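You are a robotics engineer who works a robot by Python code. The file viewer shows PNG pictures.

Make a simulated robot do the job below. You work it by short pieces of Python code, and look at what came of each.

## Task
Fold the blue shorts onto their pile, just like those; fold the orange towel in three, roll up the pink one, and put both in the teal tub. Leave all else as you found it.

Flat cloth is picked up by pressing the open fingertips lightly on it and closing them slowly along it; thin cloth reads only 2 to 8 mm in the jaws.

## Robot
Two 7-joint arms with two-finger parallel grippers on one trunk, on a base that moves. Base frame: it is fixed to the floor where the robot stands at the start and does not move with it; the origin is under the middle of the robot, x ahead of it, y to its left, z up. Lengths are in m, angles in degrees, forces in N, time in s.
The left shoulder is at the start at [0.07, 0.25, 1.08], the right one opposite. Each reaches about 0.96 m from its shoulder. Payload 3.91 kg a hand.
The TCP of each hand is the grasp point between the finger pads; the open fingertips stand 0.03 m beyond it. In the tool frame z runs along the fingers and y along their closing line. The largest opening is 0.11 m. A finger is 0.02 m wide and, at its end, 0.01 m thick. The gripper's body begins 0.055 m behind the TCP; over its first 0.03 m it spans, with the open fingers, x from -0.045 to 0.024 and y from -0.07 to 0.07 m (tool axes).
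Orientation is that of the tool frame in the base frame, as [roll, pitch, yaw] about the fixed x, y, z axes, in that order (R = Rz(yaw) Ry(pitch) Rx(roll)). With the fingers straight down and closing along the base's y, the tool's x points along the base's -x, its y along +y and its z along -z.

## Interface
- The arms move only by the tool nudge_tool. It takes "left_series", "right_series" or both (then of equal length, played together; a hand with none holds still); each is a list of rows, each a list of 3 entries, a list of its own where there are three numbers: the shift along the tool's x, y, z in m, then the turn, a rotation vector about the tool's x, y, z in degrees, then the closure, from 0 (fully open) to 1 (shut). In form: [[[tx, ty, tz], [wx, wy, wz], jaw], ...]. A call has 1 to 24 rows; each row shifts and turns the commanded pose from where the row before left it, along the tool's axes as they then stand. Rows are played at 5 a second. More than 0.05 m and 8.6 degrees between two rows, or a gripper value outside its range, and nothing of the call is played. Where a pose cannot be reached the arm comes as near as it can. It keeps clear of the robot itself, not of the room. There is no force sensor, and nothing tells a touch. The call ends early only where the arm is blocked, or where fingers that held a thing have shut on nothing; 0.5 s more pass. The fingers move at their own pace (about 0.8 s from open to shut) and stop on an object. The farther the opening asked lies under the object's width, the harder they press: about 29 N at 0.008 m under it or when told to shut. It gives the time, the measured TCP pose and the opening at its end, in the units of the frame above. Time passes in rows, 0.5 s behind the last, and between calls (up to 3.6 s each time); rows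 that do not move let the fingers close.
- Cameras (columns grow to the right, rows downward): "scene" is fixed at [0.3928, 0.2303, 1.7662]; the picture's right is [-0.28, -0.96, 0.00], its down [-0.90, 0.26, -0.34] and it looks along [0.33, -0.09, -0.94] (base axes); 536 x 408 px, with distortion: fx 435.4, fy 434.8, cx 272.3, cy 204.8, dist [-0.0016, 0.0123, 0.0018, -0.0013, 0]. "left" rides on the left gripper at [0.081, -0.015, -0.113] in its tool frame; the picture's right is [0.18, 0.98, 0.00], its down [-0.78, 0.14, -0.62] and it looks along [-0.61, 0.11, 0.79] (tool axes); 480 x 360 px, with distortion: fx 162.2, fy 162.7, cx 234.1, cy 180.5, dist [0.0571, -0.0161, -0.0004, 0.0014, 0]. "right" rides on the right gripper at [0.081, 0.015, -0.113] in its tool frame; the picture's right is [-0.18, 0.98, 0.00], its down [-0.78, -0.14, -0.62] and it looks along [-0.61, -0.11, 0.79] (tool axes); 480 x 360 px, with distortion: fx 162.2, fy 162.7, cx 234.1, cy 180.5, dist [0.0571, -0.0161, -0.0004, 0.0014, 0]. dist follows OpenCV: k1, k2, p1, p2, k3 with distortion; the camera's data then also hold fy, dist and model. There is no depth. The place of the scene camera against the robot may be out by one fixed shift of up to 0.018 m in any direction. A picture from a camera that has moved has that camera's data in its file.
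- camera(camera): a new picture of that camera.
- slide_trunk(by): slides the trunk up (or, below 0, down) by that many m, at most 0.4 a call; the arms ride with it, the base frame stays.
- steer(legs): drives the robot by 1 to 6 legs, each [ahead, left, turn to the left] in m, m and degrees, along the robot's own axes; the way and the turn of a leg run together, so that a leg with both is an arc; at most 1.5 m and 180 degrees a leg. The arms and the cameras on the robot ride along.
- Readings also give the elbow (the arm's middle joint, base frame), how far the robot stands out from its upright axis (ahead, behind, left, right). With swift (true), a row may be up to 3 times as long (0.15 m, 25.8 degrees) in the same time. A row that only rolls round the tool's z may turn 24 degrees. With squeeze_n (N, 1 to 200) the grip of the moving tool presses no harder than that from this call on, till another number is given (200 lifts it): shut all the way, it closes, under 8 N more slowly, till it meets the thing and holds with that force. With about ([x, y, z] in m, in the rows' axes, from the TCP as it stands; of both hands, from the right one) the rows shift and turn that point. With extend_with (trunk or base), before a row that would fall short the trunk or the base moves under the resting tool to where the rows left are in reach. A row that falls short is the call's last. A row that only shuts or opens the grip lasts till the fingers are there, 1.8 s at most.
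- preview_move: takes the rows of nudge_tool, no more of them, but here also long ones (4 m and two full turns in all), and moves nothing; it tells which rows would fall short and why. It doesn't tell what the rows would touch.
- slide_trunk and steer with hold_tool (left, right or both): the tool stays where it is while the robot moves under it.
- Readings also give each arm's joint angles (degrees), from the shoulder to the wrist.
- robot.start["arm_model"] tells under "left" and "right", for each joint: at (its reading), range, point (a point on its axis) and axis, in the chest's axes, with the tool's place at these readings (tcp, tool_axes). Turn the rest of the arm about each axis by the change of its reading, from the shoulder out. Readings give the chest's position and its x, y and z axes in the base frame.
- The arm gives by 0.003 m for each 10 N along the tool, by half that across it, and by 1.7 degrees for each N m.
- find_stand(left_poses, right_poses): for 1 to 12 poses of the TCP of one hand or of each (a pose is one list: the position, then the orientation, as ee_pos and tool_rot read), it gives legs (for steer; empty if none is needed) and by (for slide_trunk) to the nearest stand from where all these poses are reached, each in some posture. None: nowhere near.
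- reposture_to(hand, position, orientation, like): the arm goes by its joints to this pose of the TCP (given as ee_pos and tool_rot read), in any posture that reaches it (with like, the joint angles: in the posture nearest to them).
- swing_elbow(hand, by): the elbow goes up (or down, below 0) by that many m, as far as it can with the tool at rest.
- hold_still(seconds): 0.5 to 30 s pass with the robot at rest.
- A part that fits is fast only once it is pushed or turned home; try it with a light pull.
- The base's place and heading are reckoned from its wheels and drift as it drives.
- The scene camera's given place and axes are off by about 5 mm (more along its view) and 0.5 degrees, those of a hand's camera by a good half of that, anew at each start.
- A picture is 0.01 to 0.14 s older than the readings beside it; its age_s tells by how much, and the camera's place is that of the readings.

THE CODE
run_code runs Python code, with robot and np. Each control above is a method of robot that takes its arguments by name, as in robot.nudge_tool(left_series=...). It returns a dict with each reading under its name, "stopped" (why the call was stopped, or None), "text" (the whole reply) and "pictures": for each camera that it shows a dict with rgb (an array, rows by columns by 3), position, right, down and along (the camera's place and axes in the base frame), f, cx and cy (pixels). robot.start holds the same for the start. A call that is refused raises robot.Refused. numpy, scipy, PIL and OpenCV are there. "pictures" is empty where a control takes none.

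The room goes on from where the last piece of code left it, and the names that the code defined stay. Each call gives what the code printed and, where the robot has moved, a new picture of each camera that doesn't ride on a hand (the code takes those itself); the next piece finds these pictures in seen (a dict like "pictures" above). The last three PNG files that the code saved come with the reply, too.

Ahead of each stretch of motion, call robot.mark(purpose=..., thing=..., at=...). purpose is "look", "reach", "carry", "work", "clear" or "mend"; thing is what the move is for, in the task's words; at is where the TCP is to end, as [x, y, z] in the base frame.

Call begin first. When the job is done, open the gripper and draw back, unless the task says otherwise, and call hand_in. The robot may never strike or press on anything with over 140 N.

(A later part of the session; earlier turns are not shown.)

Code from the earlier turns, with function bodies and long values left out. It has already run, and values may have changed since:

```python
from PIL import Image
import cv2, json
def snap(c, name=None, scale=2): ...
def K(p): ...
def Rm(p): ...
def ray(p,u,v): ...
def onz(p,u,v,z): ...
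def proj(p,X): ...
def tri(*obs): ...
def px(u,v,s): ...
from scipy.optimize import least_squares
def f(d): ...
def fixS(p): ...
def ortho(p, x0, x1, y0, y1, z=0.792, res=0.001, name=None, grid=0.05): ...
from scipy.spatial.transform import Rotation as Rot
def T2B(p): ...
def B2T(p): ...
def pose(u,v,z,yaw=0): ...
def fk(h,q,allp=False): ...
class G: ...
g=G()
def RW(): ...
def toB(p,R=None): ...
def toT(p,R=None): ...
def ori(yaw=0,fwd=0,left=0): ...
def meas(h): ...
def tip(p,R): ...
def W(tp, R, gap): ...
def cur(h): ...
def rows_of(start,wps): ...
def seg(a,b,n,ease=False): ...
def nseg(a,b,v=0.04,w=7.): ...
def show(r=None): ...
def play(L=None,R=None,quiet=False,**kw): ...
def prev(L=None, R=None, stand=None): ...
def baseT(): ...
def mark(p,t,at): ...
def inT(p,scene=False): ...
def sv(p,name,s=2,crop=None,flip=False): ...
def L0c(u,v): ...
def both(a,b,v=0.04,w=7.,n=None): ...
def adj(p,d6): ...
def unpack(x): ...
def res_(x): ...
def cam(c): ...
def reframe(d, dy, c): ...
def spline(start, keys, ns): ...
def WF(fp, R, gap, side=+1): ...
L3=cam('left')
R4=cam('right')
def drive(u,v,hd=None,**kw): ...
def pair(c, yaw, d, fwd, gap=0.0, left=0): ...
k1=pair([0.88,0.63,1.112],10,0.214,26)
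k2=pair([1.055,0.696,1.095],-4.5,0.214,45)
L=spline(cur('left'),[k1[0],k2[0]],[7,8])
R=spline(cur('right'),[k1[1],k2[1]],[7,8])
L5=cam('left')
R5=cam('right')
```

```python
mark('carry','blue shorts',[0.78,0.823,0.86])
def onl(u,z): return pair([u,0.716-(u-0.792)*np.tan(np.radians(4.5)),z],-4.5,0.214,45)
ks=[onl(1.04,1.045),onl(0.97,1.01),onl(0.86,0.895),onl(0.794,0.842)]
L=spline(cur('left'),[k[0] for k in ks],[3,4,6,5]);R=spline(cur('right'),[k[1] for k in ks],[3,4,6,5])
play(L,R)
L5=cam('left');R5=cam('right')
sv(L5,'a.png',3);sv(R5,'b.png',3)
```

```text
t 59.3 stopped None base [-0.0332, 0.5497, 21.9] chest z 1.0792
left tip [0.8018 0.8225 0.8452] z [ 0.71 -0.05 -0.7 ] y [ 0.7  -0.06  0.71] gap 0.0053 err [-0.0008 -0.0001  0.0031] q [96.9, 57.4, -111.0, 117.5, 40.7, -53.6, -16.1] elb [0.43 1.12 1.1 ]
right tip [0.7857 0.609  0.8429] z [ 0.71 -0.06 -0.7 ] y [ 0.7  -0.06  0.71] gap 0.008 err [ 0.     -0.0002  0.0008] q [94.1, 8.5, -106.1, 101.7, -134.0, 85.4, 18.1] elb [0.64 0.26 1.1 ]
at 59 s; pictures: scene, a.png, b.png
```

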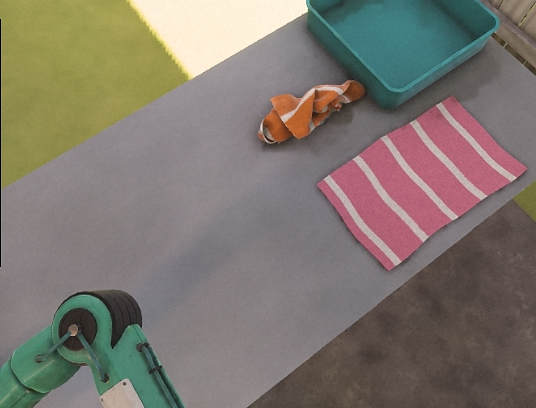

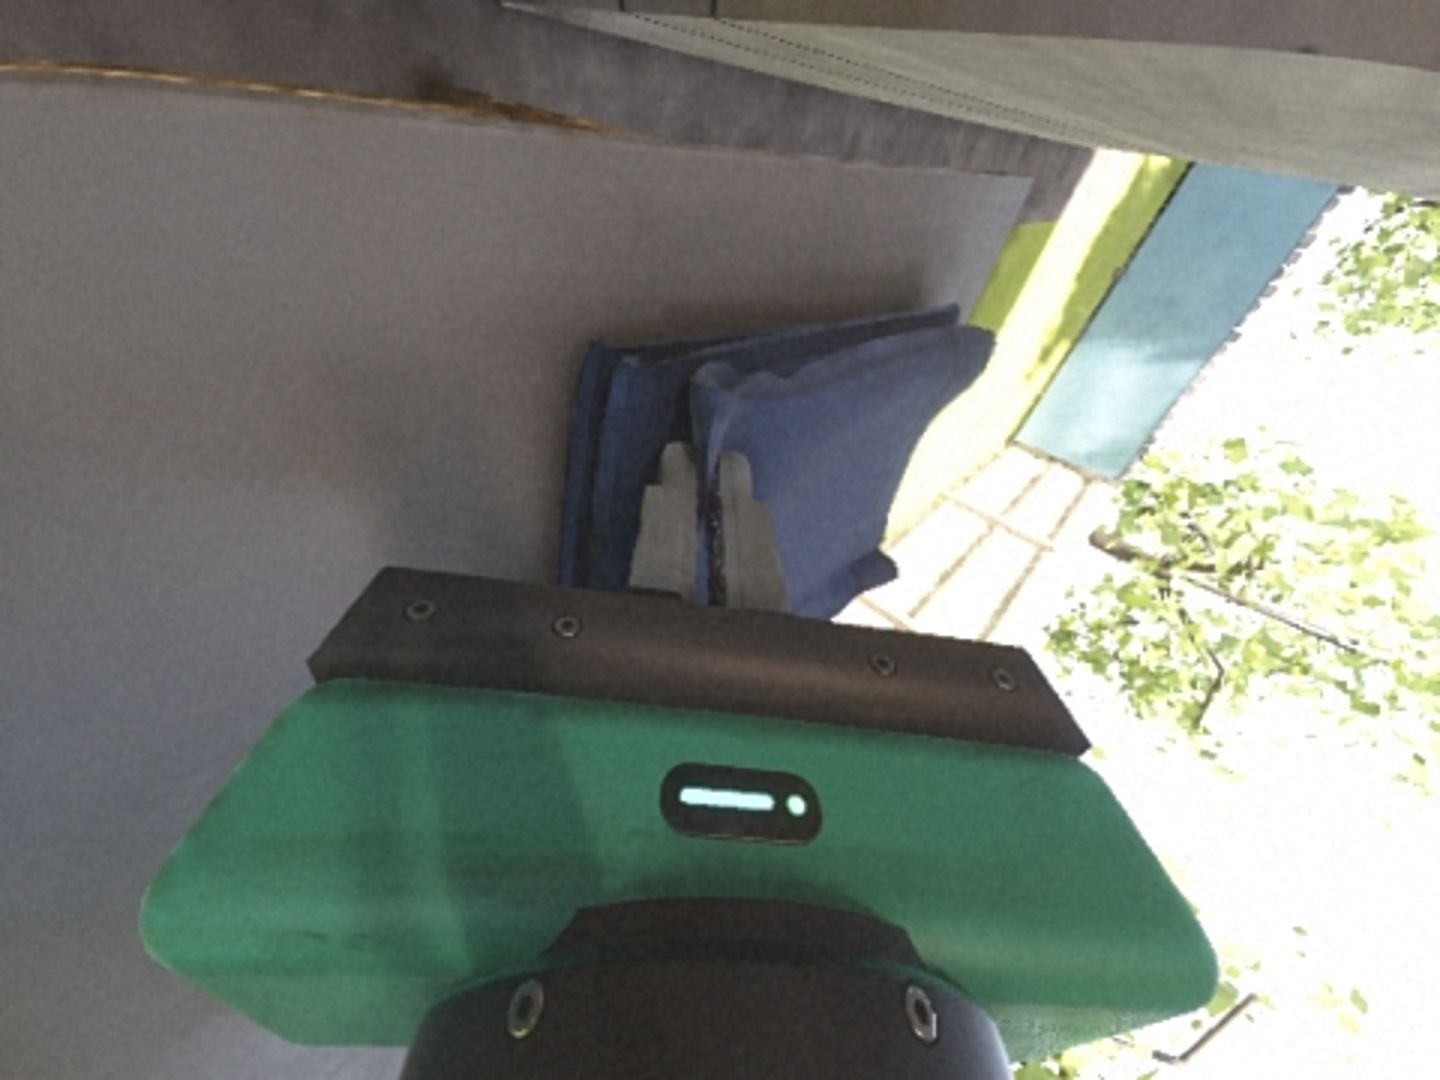

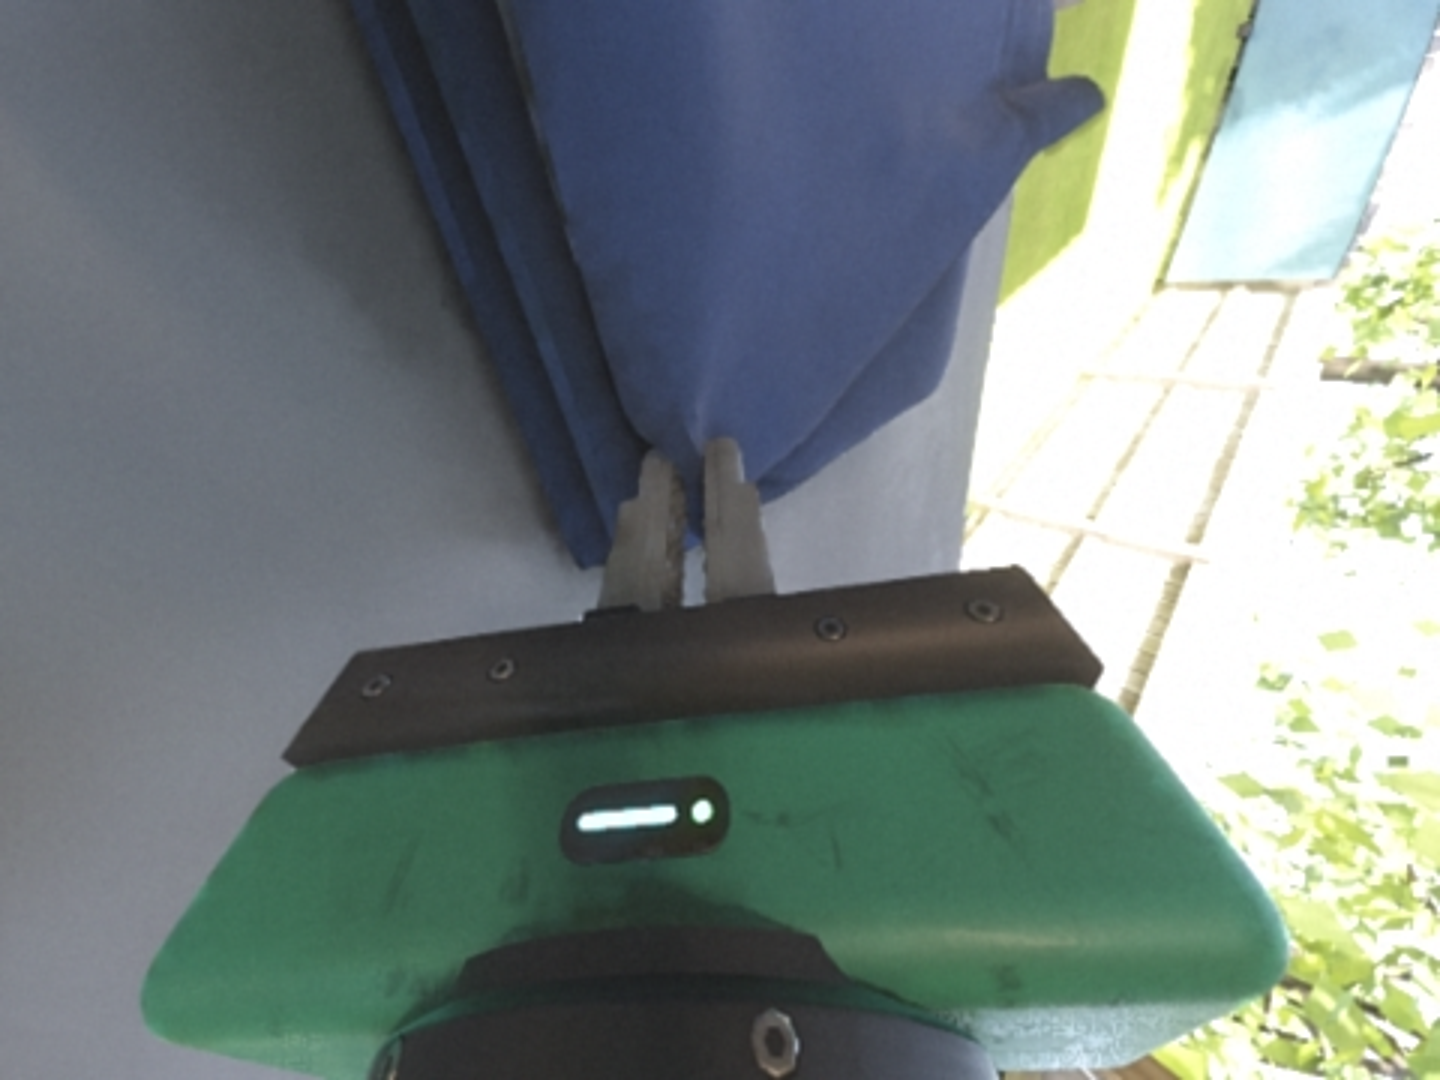

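```python
mark('clear','blue shorts',[0.68,0.76,1.06])
def rel(h,keys):
    p,R,j=cur(h);t=tip(p,R);out=[]
    for d,Q,gp in keys: out.append(W(t+np.array(d),R if Q is None else Q,gp))
    return out
ks=[([0.003,0,0.012],None,0.03),([-0.035,0.003,0.016],None,0.035),([-0.08,-0.01,0.08],ori(-85,30),0.05)]
L=spline(cur('left'),rel('left',ks)+[W([0.69,0.74,1.03],ori(-70,10),0.06)],[3,3,4,5])
R=spline(cur('right'),rel('right',ks)+[W([0.68,0.46,1.03],ori(-60,10),0.06)],[3,3,4,5])
play(L,R)
L6=cam('left');R6=cam('right')
sv(L6,'a.png',3);sv(R6,'b.png',3);ortho(L6,0.6,1.2,0.4,1.0,z=0.84,res=0.0006,name='c.png');
```

```text
t 63.7 stopped None base [-0.0332, 0.5497, 21.9] chest z 1.0787
left tip [0.6898 0.741  1.0298] z [ 0.17  0.   -0.99] y [0.93 0.34 0.16] gap 0.0585 err [-0.0001  0.0009 -0.0001] q [118.9, 44.4, -99.1, 111.8, 104.1, -88.8, -6.2] elb [0.47 1.06 1.22]
right tip [0.6807 0.4606 1.0294] z [ 0.17  0.   -0.98] y [0.85 0.5  0.15] gap 0.0612 err [ 0.0007  0.0006 -0.0006] q [106.6, 32.9, -82.9, 111.5, -81.2, 98.2, -38.2] elb [0.58 0.1  1.18]
at 64 s; pictures: scene, a.png, b.png, c.png
```

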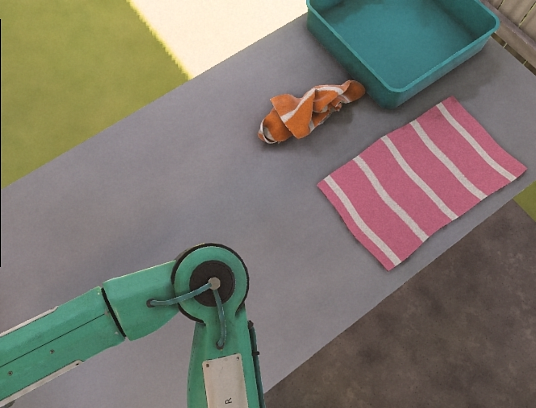

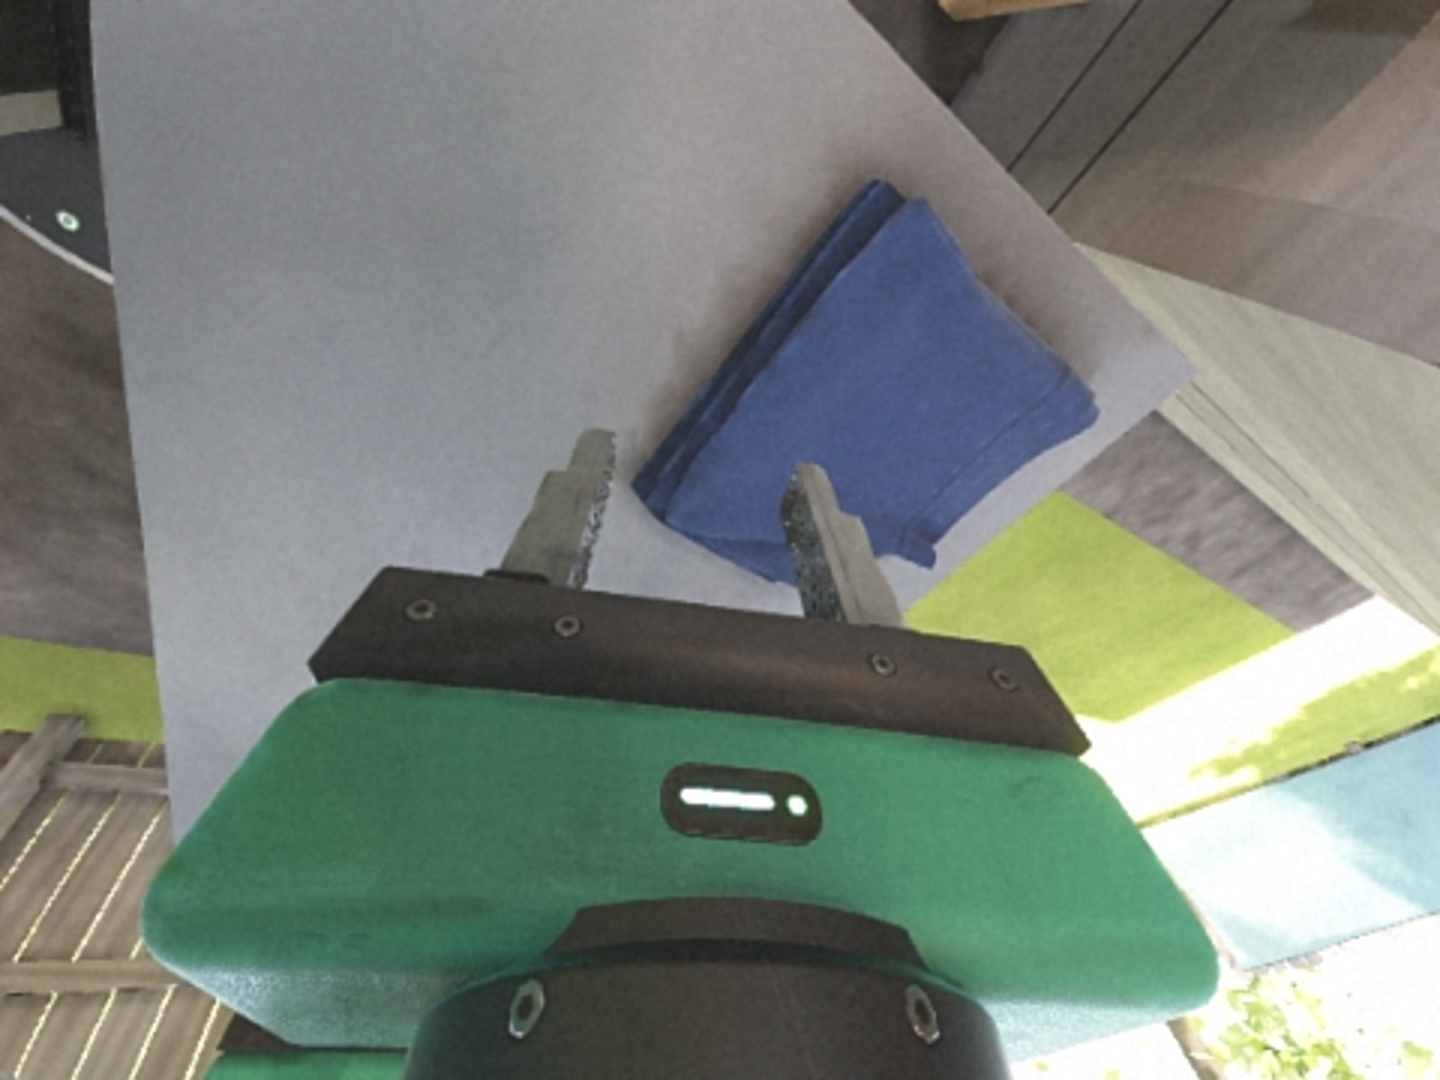

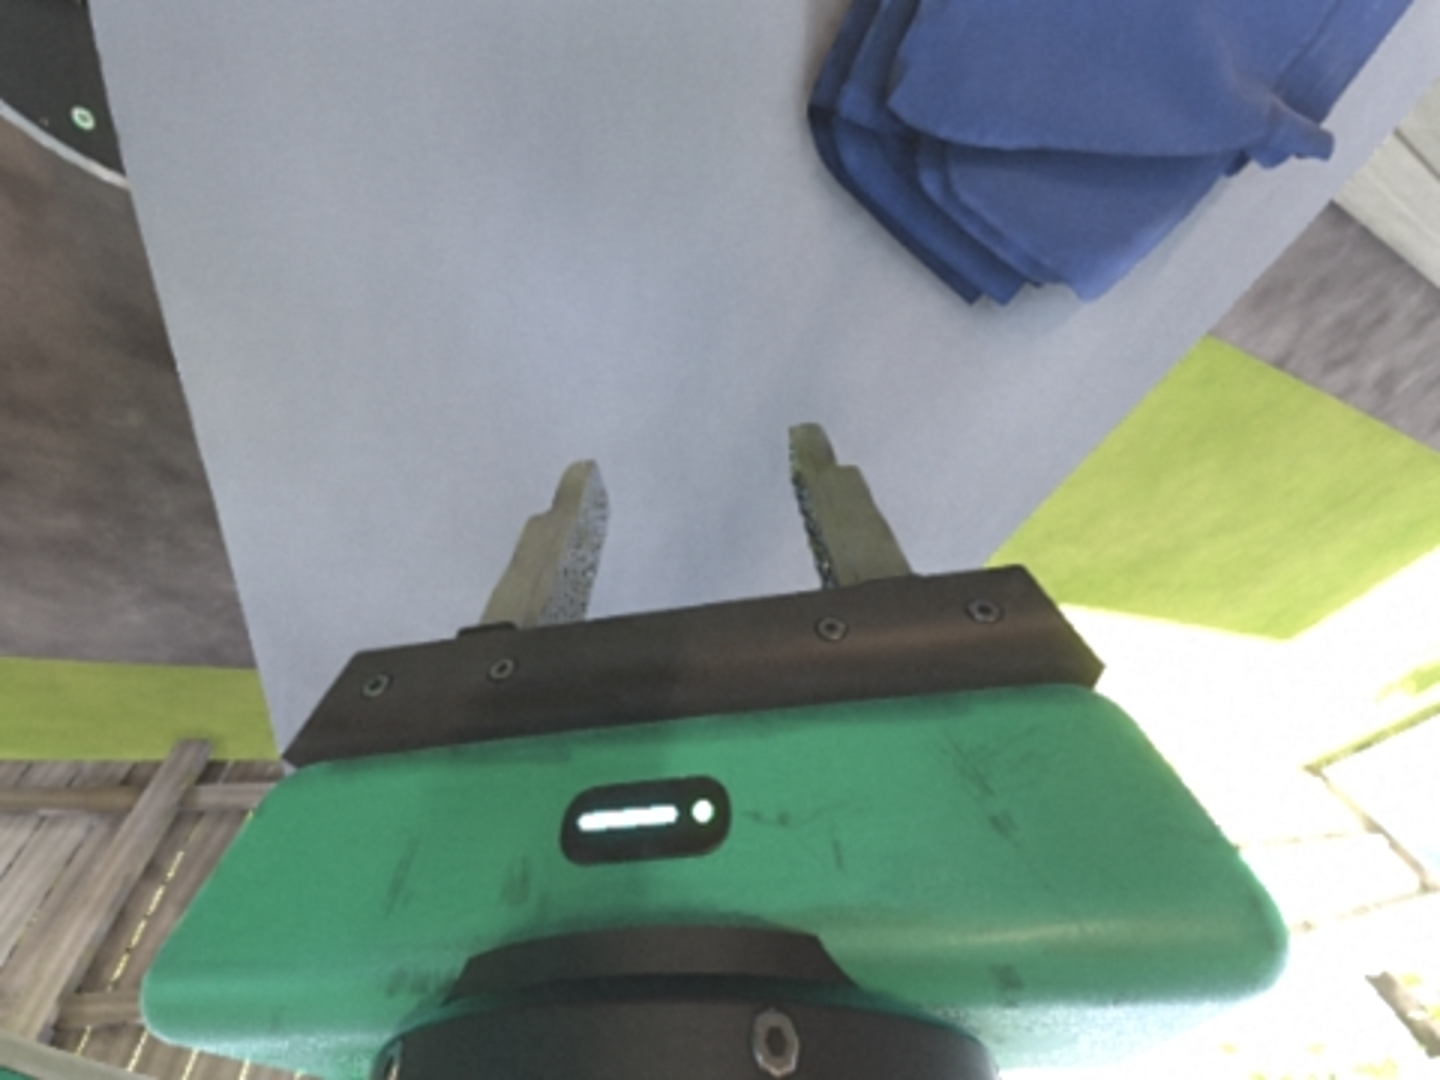

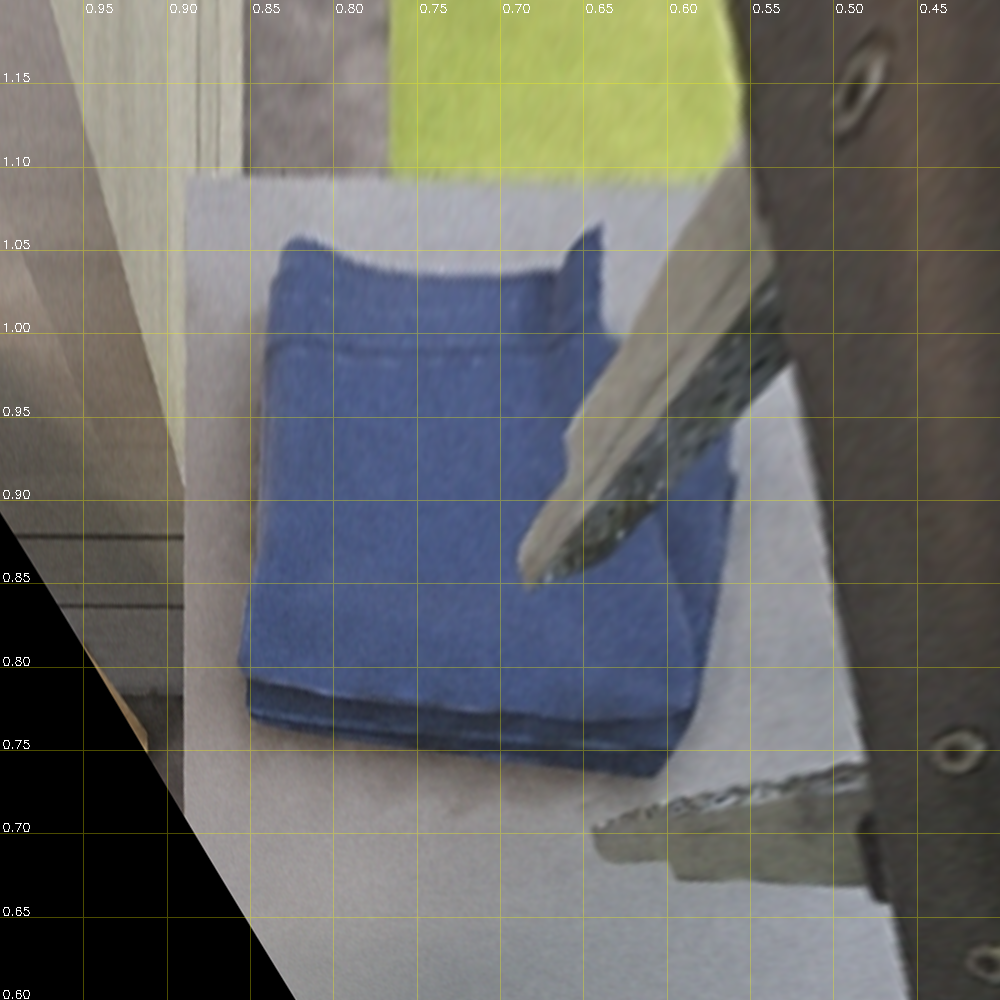

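```python
sv(R6,'a.png',8,(260,0,470,115));
print(tri((L6,*px(934,566,3)),(R6,*px(1332,157,3))),tri((L6,*px(934,548,3)),(R6,*px(1330,135,3))))
print(tri((L6,*px(665,520,3)),(R6,*px(890,105,3))))
S6=cam('scene');sv(S6,'b.png',10,(245,65,380,155))
sv(L3,'c.png',5,(0,40,200,210))
```

```text
(array([1.03560465, 0.65570245, 0.86278414]), [0.0011, 0.0011]) (array([1.03573632, 0.66629179, 0.84951506]), [0.003, 0.003])
(array([0.77545307, 0.58778288, 0.84154494]), [0.0003, 0.0003])
at 64 s; pictures: a.png, b.png, c.png
```

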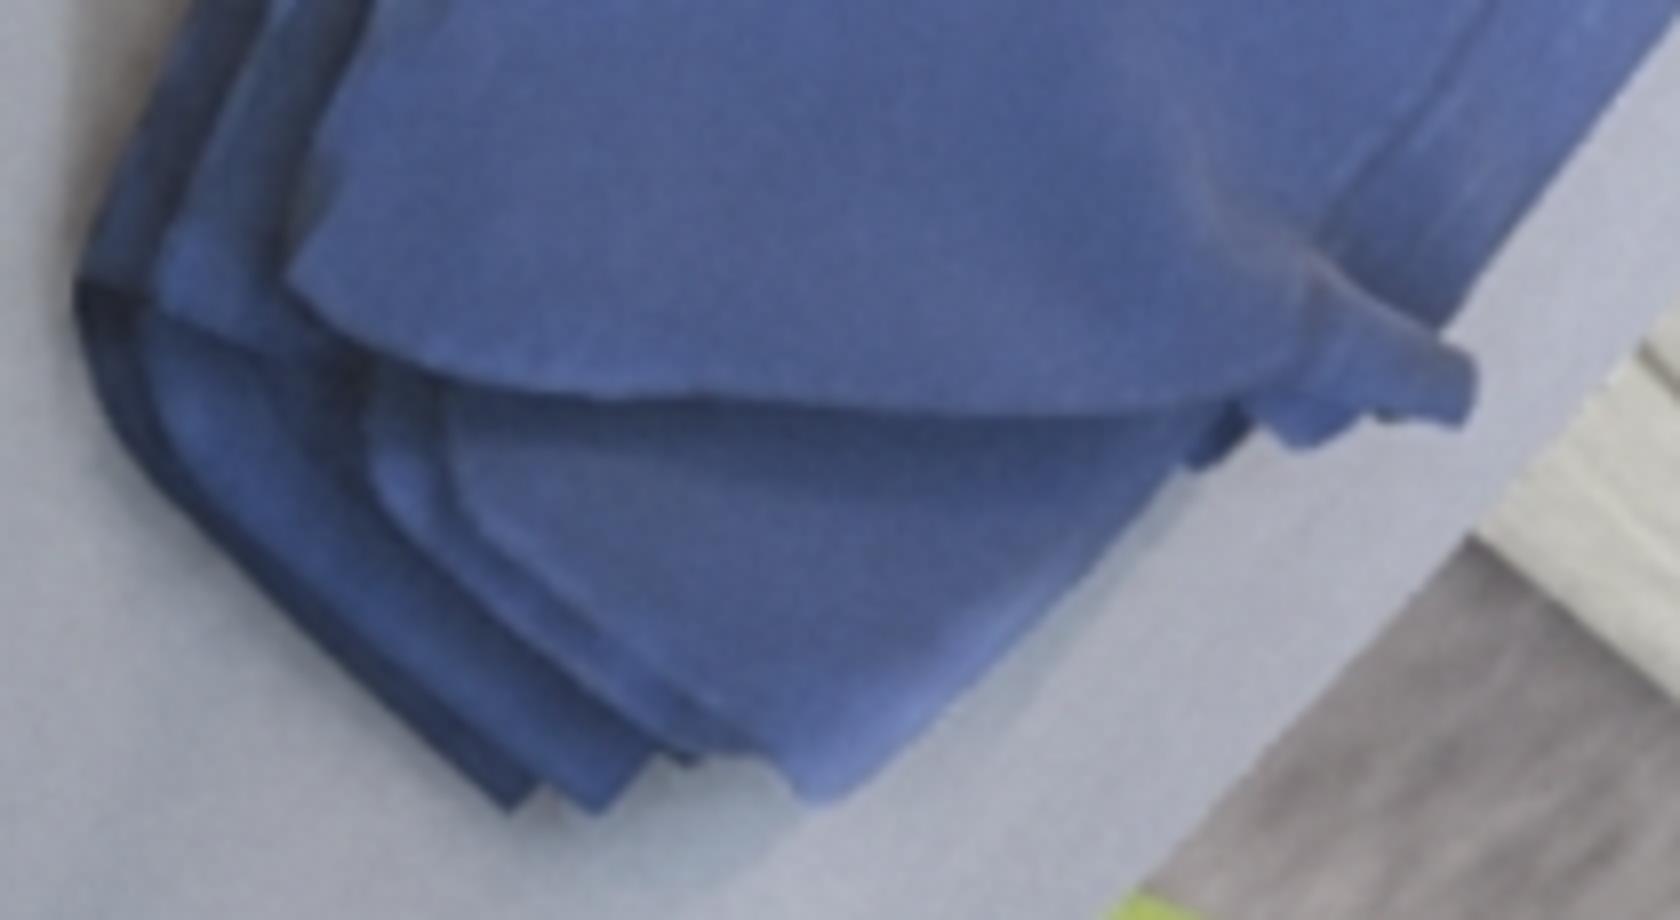

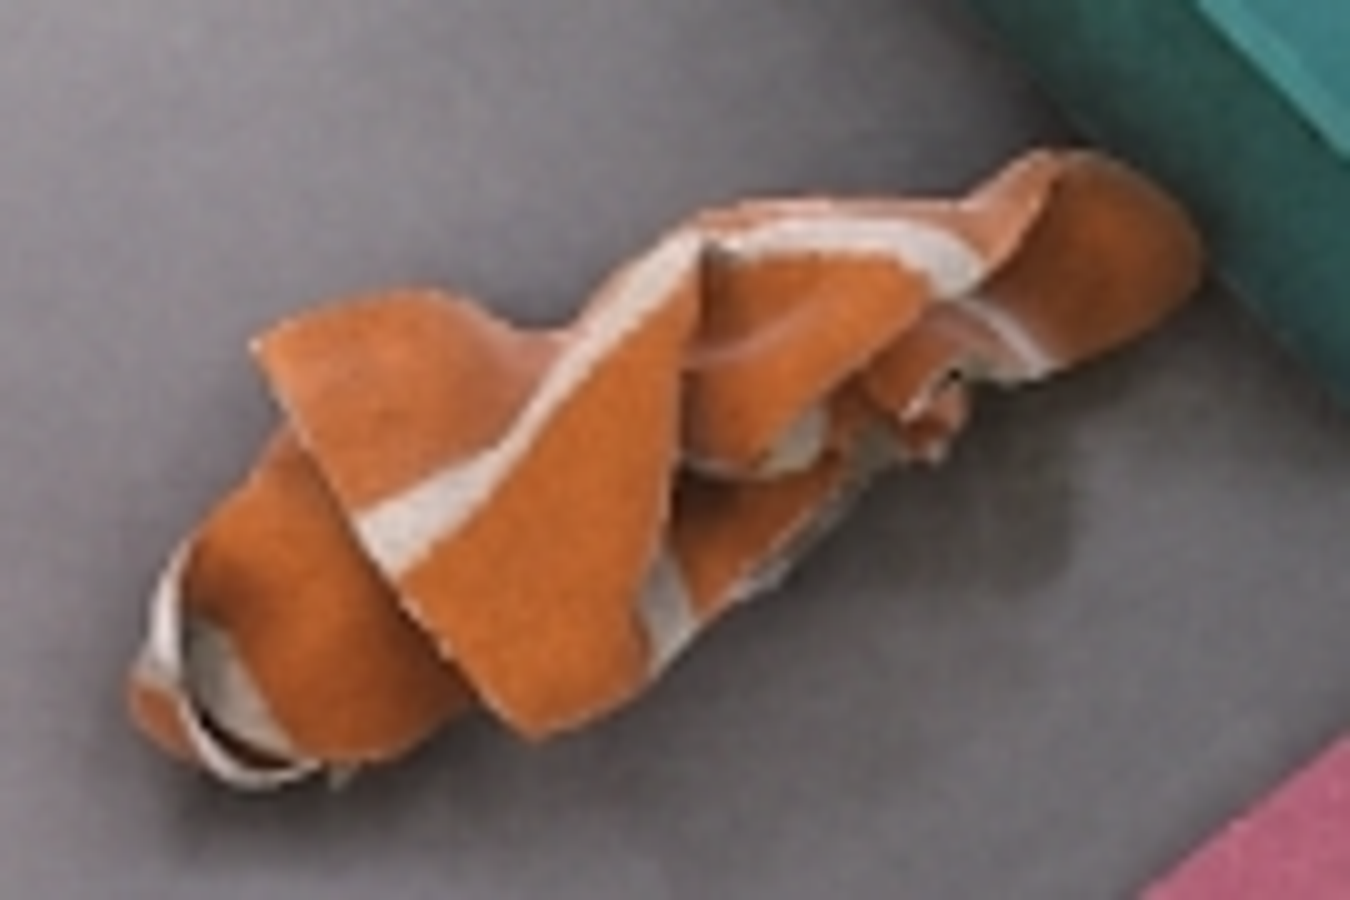

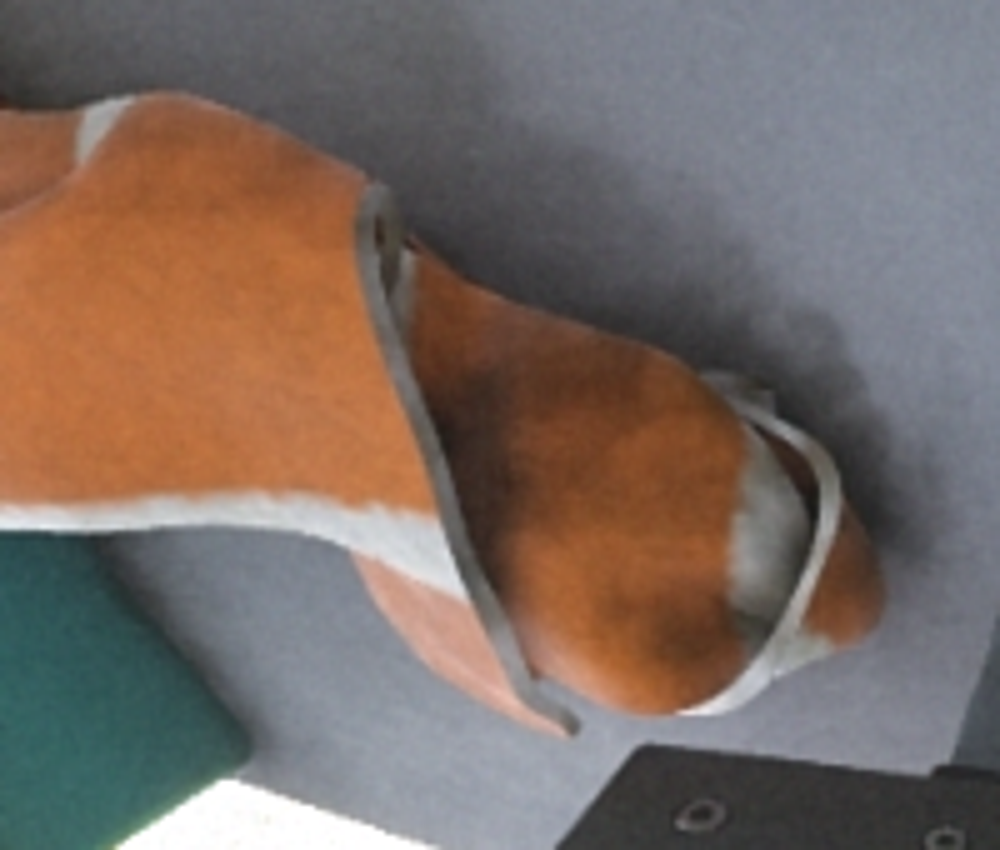

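```python
print(tri((S6,270.4,99.3),(L3,*px(230,372,2)),(R4,*px(769,401,2))))
mark('reach','orange towel',[0.96,-0.28,0.88])
drive(0.25,0.0,0)
L7=cam('left');R7=cam('right');S7=cam('scene')
sv(L7,'a.png',3);sv(R7,'b.png',3)
```

```text
(array([ 0.95541562, -0.27094653,  0.83878319]), [0.0017, 0.0033, 0.0045])
[0.08613703526087549, -0.5318239461685963, -2.438718572567442]
t 67.2 stopped None base [0.2369, 0.0859, 18.9] chest z 1.0788
left tip [0.7936 0.1799 1.0299] z [ 0.17 -0.01 -0.99] y [0.94 0.29 0.16] gap 0.0585 err None q [118.9, 44.4, -99.1, 111.8, 104.1, -88.8, -6.2] elb [0.59 0.51 1.22]
right tip [ 0.7696 -0.0992  1.0296] z [ 0.17 -0.01 -0.98] y [0.88 0.45 0.15] gap 0.0612 err None q [106.6, 32.9, -82.8, 111.5, -81.1, 98.2, -38.1] elb [ 0.65 -0.45  1.18]
[ 0.253  0.003 -0.561]
at 67 s; pictures: scene, a.png, b.png
```

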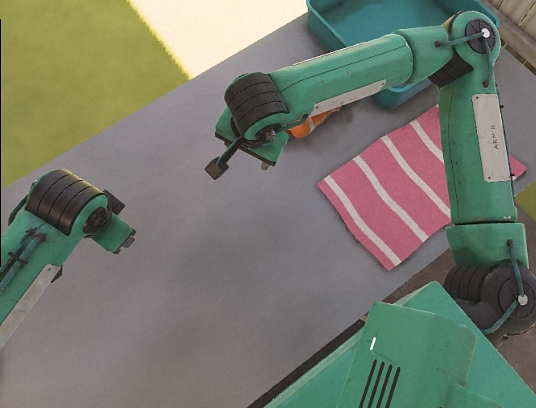

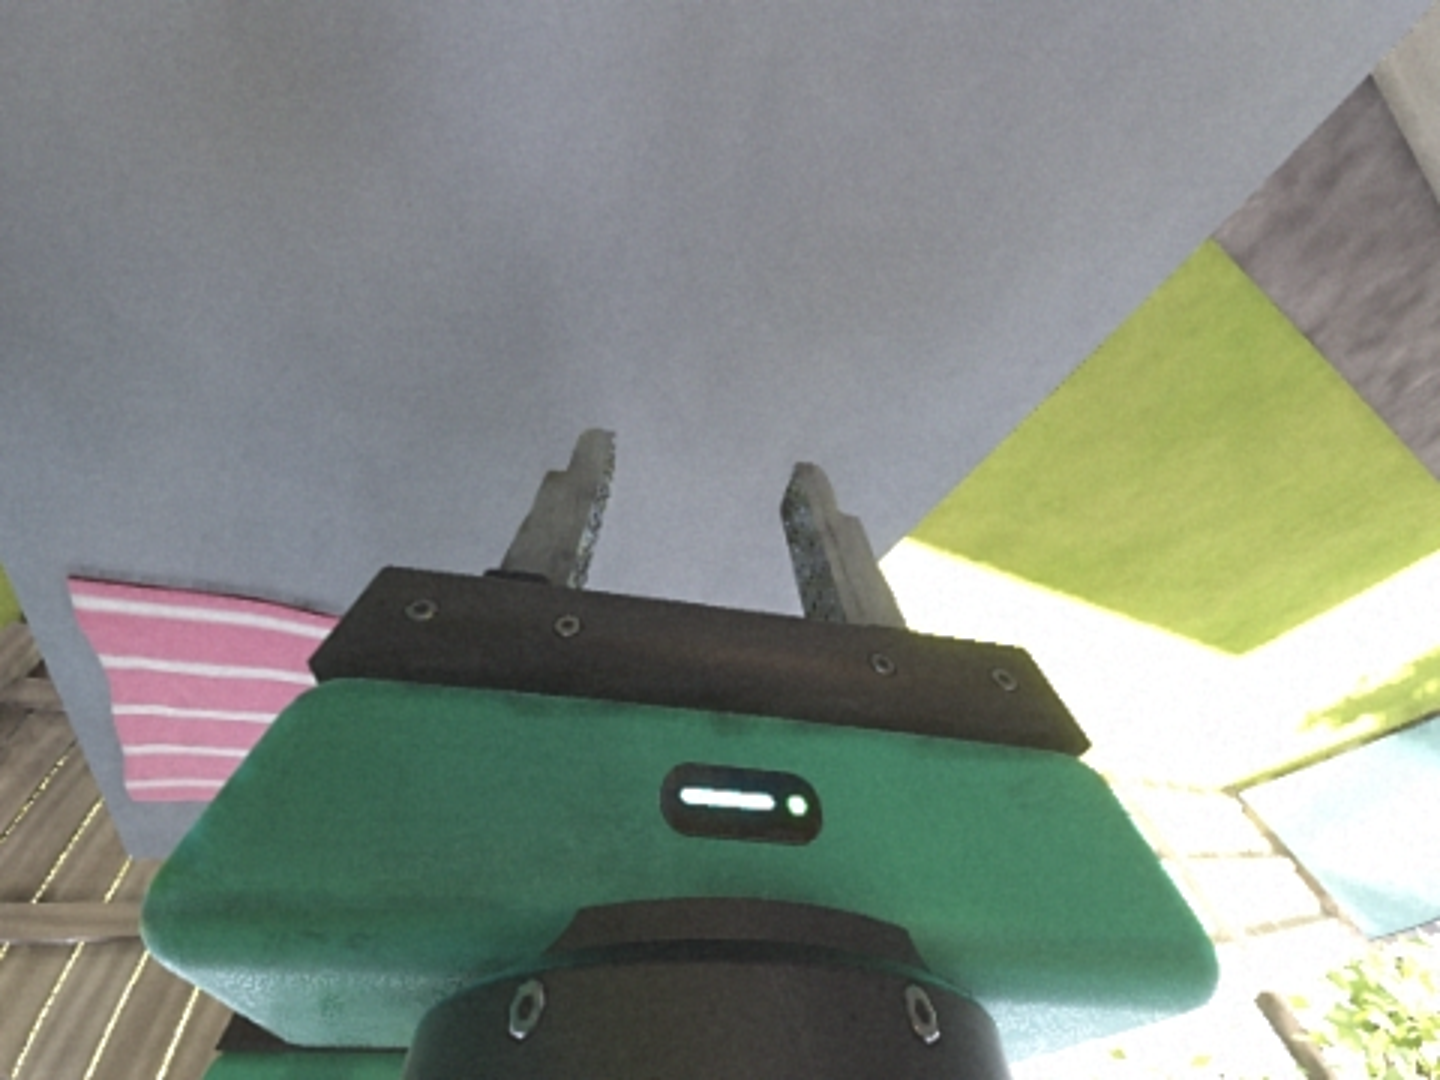

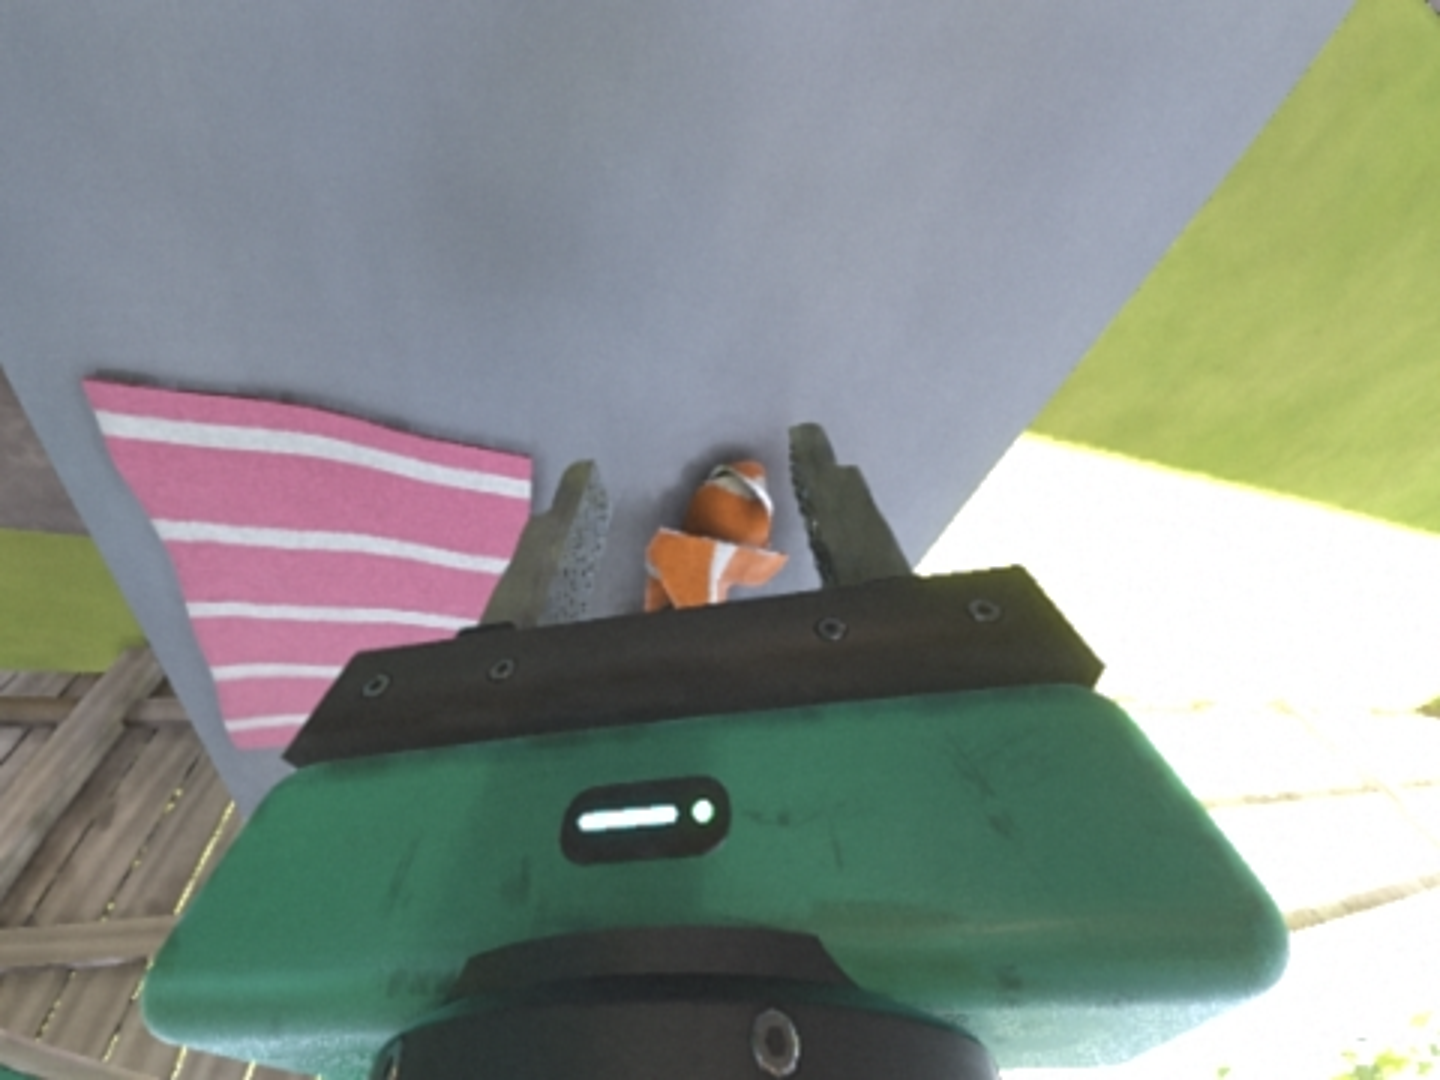

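```python
ZP=0.8025
PK=dict(p1=onz(S6,*px(953,553,3),ZP),p2=onz(S6,*px(1168,812,3),ZP),p3=onz(S6,*px(1582,507,3),ZP),p4=onz(S6,*px(1358,287,3),ZP))
print(PK)
def drift(obs,c):
    # obs: list of (picture,(u,v),true point)
    def f(x):
        r=[]
        for p,a,X in obs:
            X2=Rot.from_euler('z',x[2]).as_matrix()@(X-[c[0],c[1],0])+[c[0]+x[0],c[1]+x[1],0]
            r+=list(proj(p,X2)[0]-a)
        return np.r_[r,x/[0.03,0.03,0.02]]
    s=least_squares(f,np.zeros(3));print(s.x.round(4),s.fun.round(1));return s.x
x=drift([(R7,px(531,458,3),PK['p1']),(R7,px(82,380,3),PK['p2']),(R7,px(234,747,3),PK['p3']),(L7,px(67,576,3),PK['p2']),(L7,px(128,800,3),PK['p3'])],(0.7,-0.2))
reframe(x[:2],x[2],(0.7,-0.2));print(baseT())
L7=cam('left');R7=cam('right')
print('corner',tri((S6,270.4,99.3),(R7,*px(789,557,3))),tri((S6,270.4,99.3),(R7,*px(789,557,3)),(L3,*px(230,372,2))))
print('stripe',tri((S6,*np.array(px(380,550,10))+[245,65]),(R7,*px(727,545,3)),(L3,*np.array(px(455,560,5))+[0,40])))
print('bend',tri((S6,*np.array(px(535,740,10))+[245,65]),(R7,*px(660,530,3)),(L3,*np.array(px(368,190,5))+[0,40])))
sv(R7,'a.png',14,(205,145,275,210))
```

```text
{'p1': array([ 0.71608251, -0.23510418,  0.8025    ]), 'p2': array([ 0.45539286, -0.23507569,  0.8025    ]), 'p3': array([ 0.44608265, -0.67426259,  0.8025    ]), 'p4': array([ 0.70608622, -0.67586339,  0.8025    ])}
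[-0.003  -0.0079 -0.0151] [ 1.3 -0.2  0.7 -1.   1.4 -0.6 -1.9  1.9 -1.5  1.8 -0.1 -0.3 -0.8]
[0.25262524 0.00371893 0.3016948 ]
corner (array([ 0.95163366, -0.26749653,  0.8474063 ]), [0.0009, 0.0009]) (array([ 0.95795945, -0.27190135,  0.83750433]), [0.0007, 0.0031, 0.0024])
stripe (array([ 0.88341157, -0.25368596,  0.85644135]), [0.0004, 0.0033, 0.0031])
bend (array([ 0.82765209, -0.26036456,  0.83811507]), [0.001, 0.0044, 0.0037])
at 67 s; pictures: a.png
```

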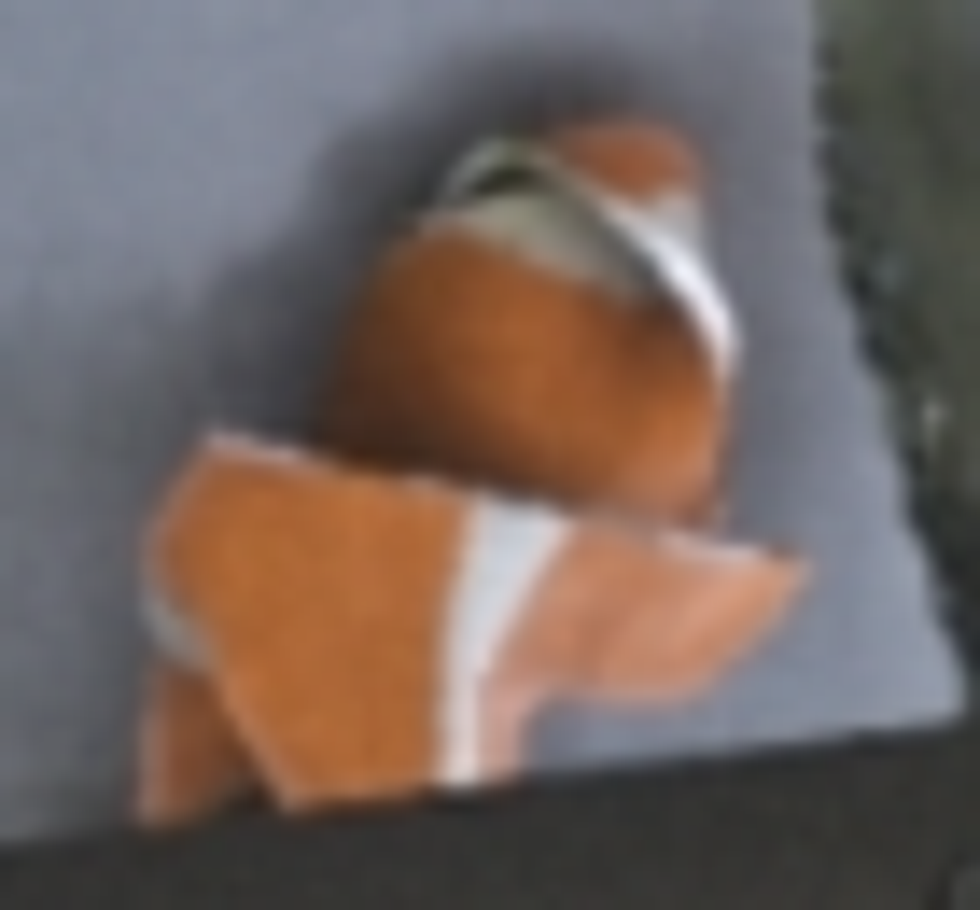

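```python
def frame(z,y):
    z=np.array(z,float);z/=np.linalg.norm(z);y=np.array(y,float);y-=z*(y@z);y/=np.linalg.norm(y);return np.stack([np.cross(y,z),y,z],1)
RA=Rot.from_euler('z',-8,degrees=True).as_matrix()@ori(0,0,-55)
print(RA.round(2))
tA=np.array([0.942,-0.289,0.833])
Lk=[W([0.90,-0.03,0.95],ori(-30,5,-30),0.045),W(tA-0.065*RA[:,2],RA,0.04),W(tA,RA,0.04),W([0.9,-0.2,1.0],ori(-20,0,-40),0),W([0.8,0.05,1.3],ori(-90,10,-30),0)]
RB=frame([0.5,0.7,-0.3],[0.8,-0.6,0]);print(RB.round(2))
Rk=[W([0.66,-0.22,1.05],ori(-90,15,20),0.06),W([0.62,-0.28,1.08],RB,0.06)];Rk+=[Rk[-1]]*3
prev(Lk,Rk);
```

```text
[[-0.99  0.08 -0.11]
 [ 0.14  0.57 -0.81]
 [ 0.   -0.82 -0.57]]
[[ 0.2   0.81  0.55]
 [ 0.26 -0.58  0.77]
 [ 0.94 -0.01 -0.33]]
every row is in reach
at 67 s; pictures: scene
```

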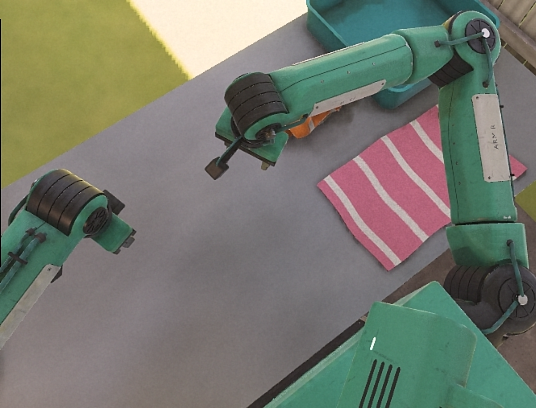

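```python
mark('reach','orange towel',tA-0.03*RA[:,2])
L=spline(cur('left'),[W([0.90,-0.04,0.95],ori(-35,5,-28),0.05),W(tA-0.06*RA[:,2],RA,0.04)],[8,8])
R=spline(cur('right'),[W([0.69,-0.22,1.07],ori(-90,18,28),0.06),W([0.66,-0.25,1.10],RB,0.06)],[8,8])
play(L,R)
L8=cam('left');S8=cam('scene')
sv(L8,'a.png',6,(130,70,350,220))
```

```text
t 71.8 stopped None base [0.2368, 0.0859, 18.9] chest z 1.0763
left tip [ 0.9486 -0.241   0.8678] z [-0.11 -0.81 -0.58] y [ 0.08  0.57 -0.82] gap 0.0391 err [-0.0002 -0.0008  0.0005] q [80.9, -4.5, -84.8, 44.8, 127.6, -56.1, 24.3] elb [0.71 0.2  1.02]
right tip [ 0.6592 -0.2503  1.0997] z [ 0.55  0.77 -0.33] y [ 0.81 -0.58 -0.  ] gap 0.0612 err [-0.0008 -0.0003 -0.0003] q [94.8, 102.4, -72.4, 142.1, -52.4, 35.6, -20.9] elb [ 0.26 -0.64  1.08]
at 72 s; pictures: scene, a.png
```

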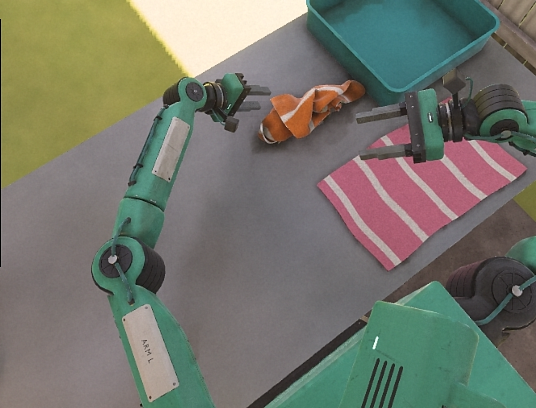

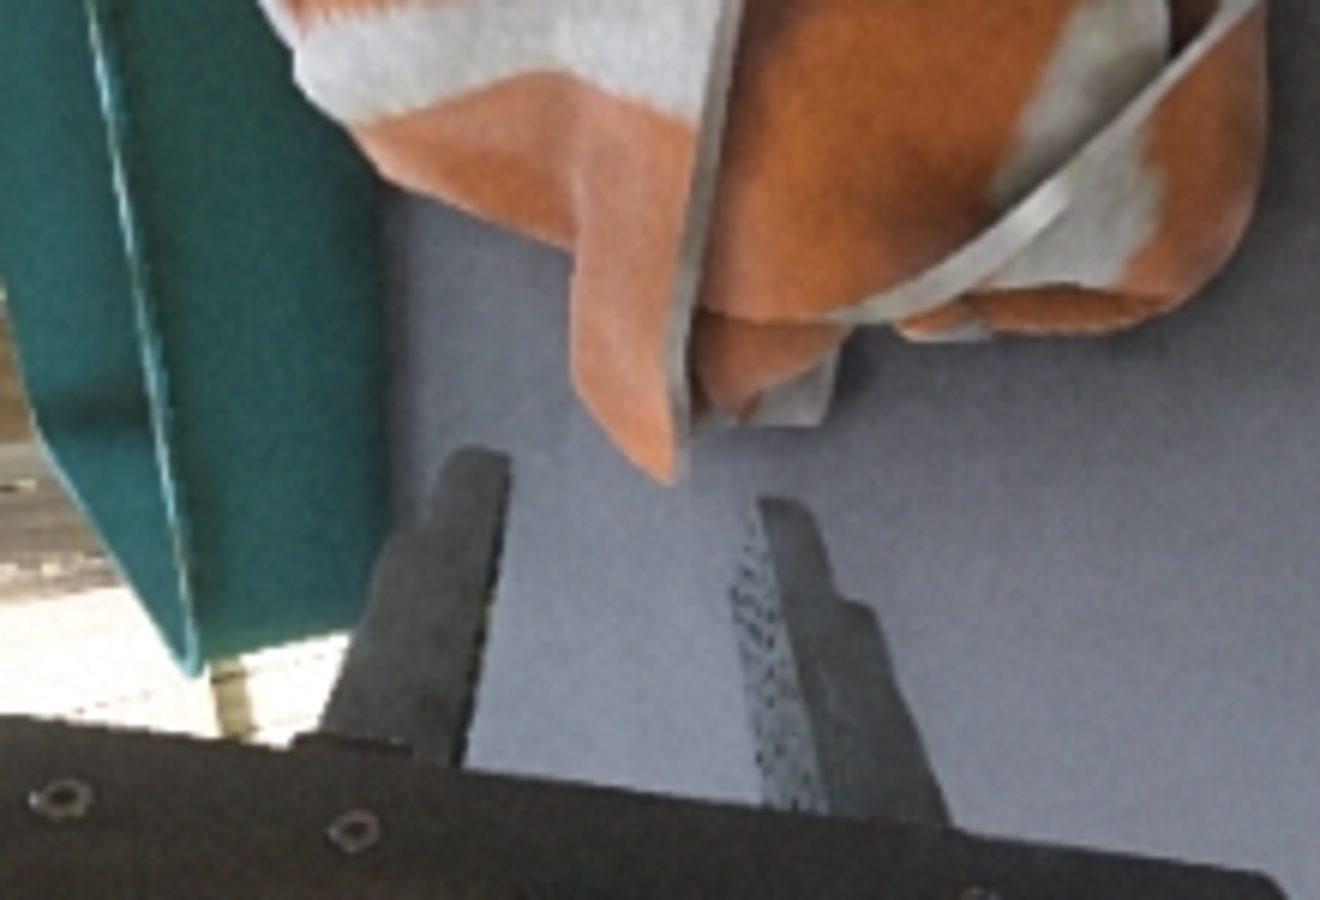

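```python
def cp(u,v,s,c): return ((u+.5)/s-.5+c[0],(v+.5)/s-.5+c[1])
c8=(130,70)
X=tri((S8,270.4,99.3),(L8,*cp(674,485,6,c8)));print('corner',X)
print('stripe',tri((S6,*cp(360,525,10,(245,65))),(L8,*cp(703,130,6,c8))))
print('hump',tri((S6,*cp(420,292,10,(245,65))),(L8,*cp(575,375,6,c8))))
print('low bit',onz(L8,*cp(825,425,6,c8),0.803),onz(L8,*cp(700,425,6,c8),0.803))
def fingers(wp):
    p,R,j=wp;gap=(1-j)*0.11;out=[]
    for s in (1,-1):
        out.append([p+R@np.array([x,s*(gap/2+y),z]) for x in (-.01,.01) for y in (0,.01) for z in (0.03,-0.02)])
    return out
def draw(p,wps,name,s=6,crop=None,pts=()):
    crop=crop or (0,0,p['rgb'].shape[1],p['rgb'].shape[0])
    a=p['rgb'][crop[1]:crop[3],crop[0]:crop[2]];im=cv2.resize(a,None,fx=s,fy=s,interpolation=cv2.INTER_CUBIC)
    T=lambda X:((proj(p,X)-crop[:2]+.5)*s-.5).round().astype(int)
    for wp in wps:
        for F,col in zip(fingers(wp),((255,255,0),(0,255,255))):
            uv=T(F)
            for i in range(8):
                for b in (1,2,4):
                    if not i&b: cv2.line(im,tuple(map(int,uv[i])),tuple(map(int,uv[i|b])),col,1)
    for X in pts: cv2.circle(im,tuple(map(int,T(X)[0])),4,(255,0,0),1)
    Image.fromarray(im).save(name)
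draw(L8,[cur('left'),W(tA,RA,0.04)],'a.png',6,(130,70,350,220))
draw(S8,[cur('left'),W(tA,RA,0.04)],'b.png',10,(230,70,320,150))
```

```text
corner (array([ 0.95912616, -0.27308316,  0.83201479]), [0.0016, 0.0016])
stripe (array([ 0.89260912, -0.25453186,  0.85254805]), [0.0016, 0.0016])
hump (array([ 0.94848678, -0.31628721,  0.8301267 ]), [0.0023, 0.0023])
low bit [ 0.94371095 -0.25979316  0.803     ] [ 0.95576826 -0.29867137  0.803     ]
at 72 s; pictures: a.png, b.png
```

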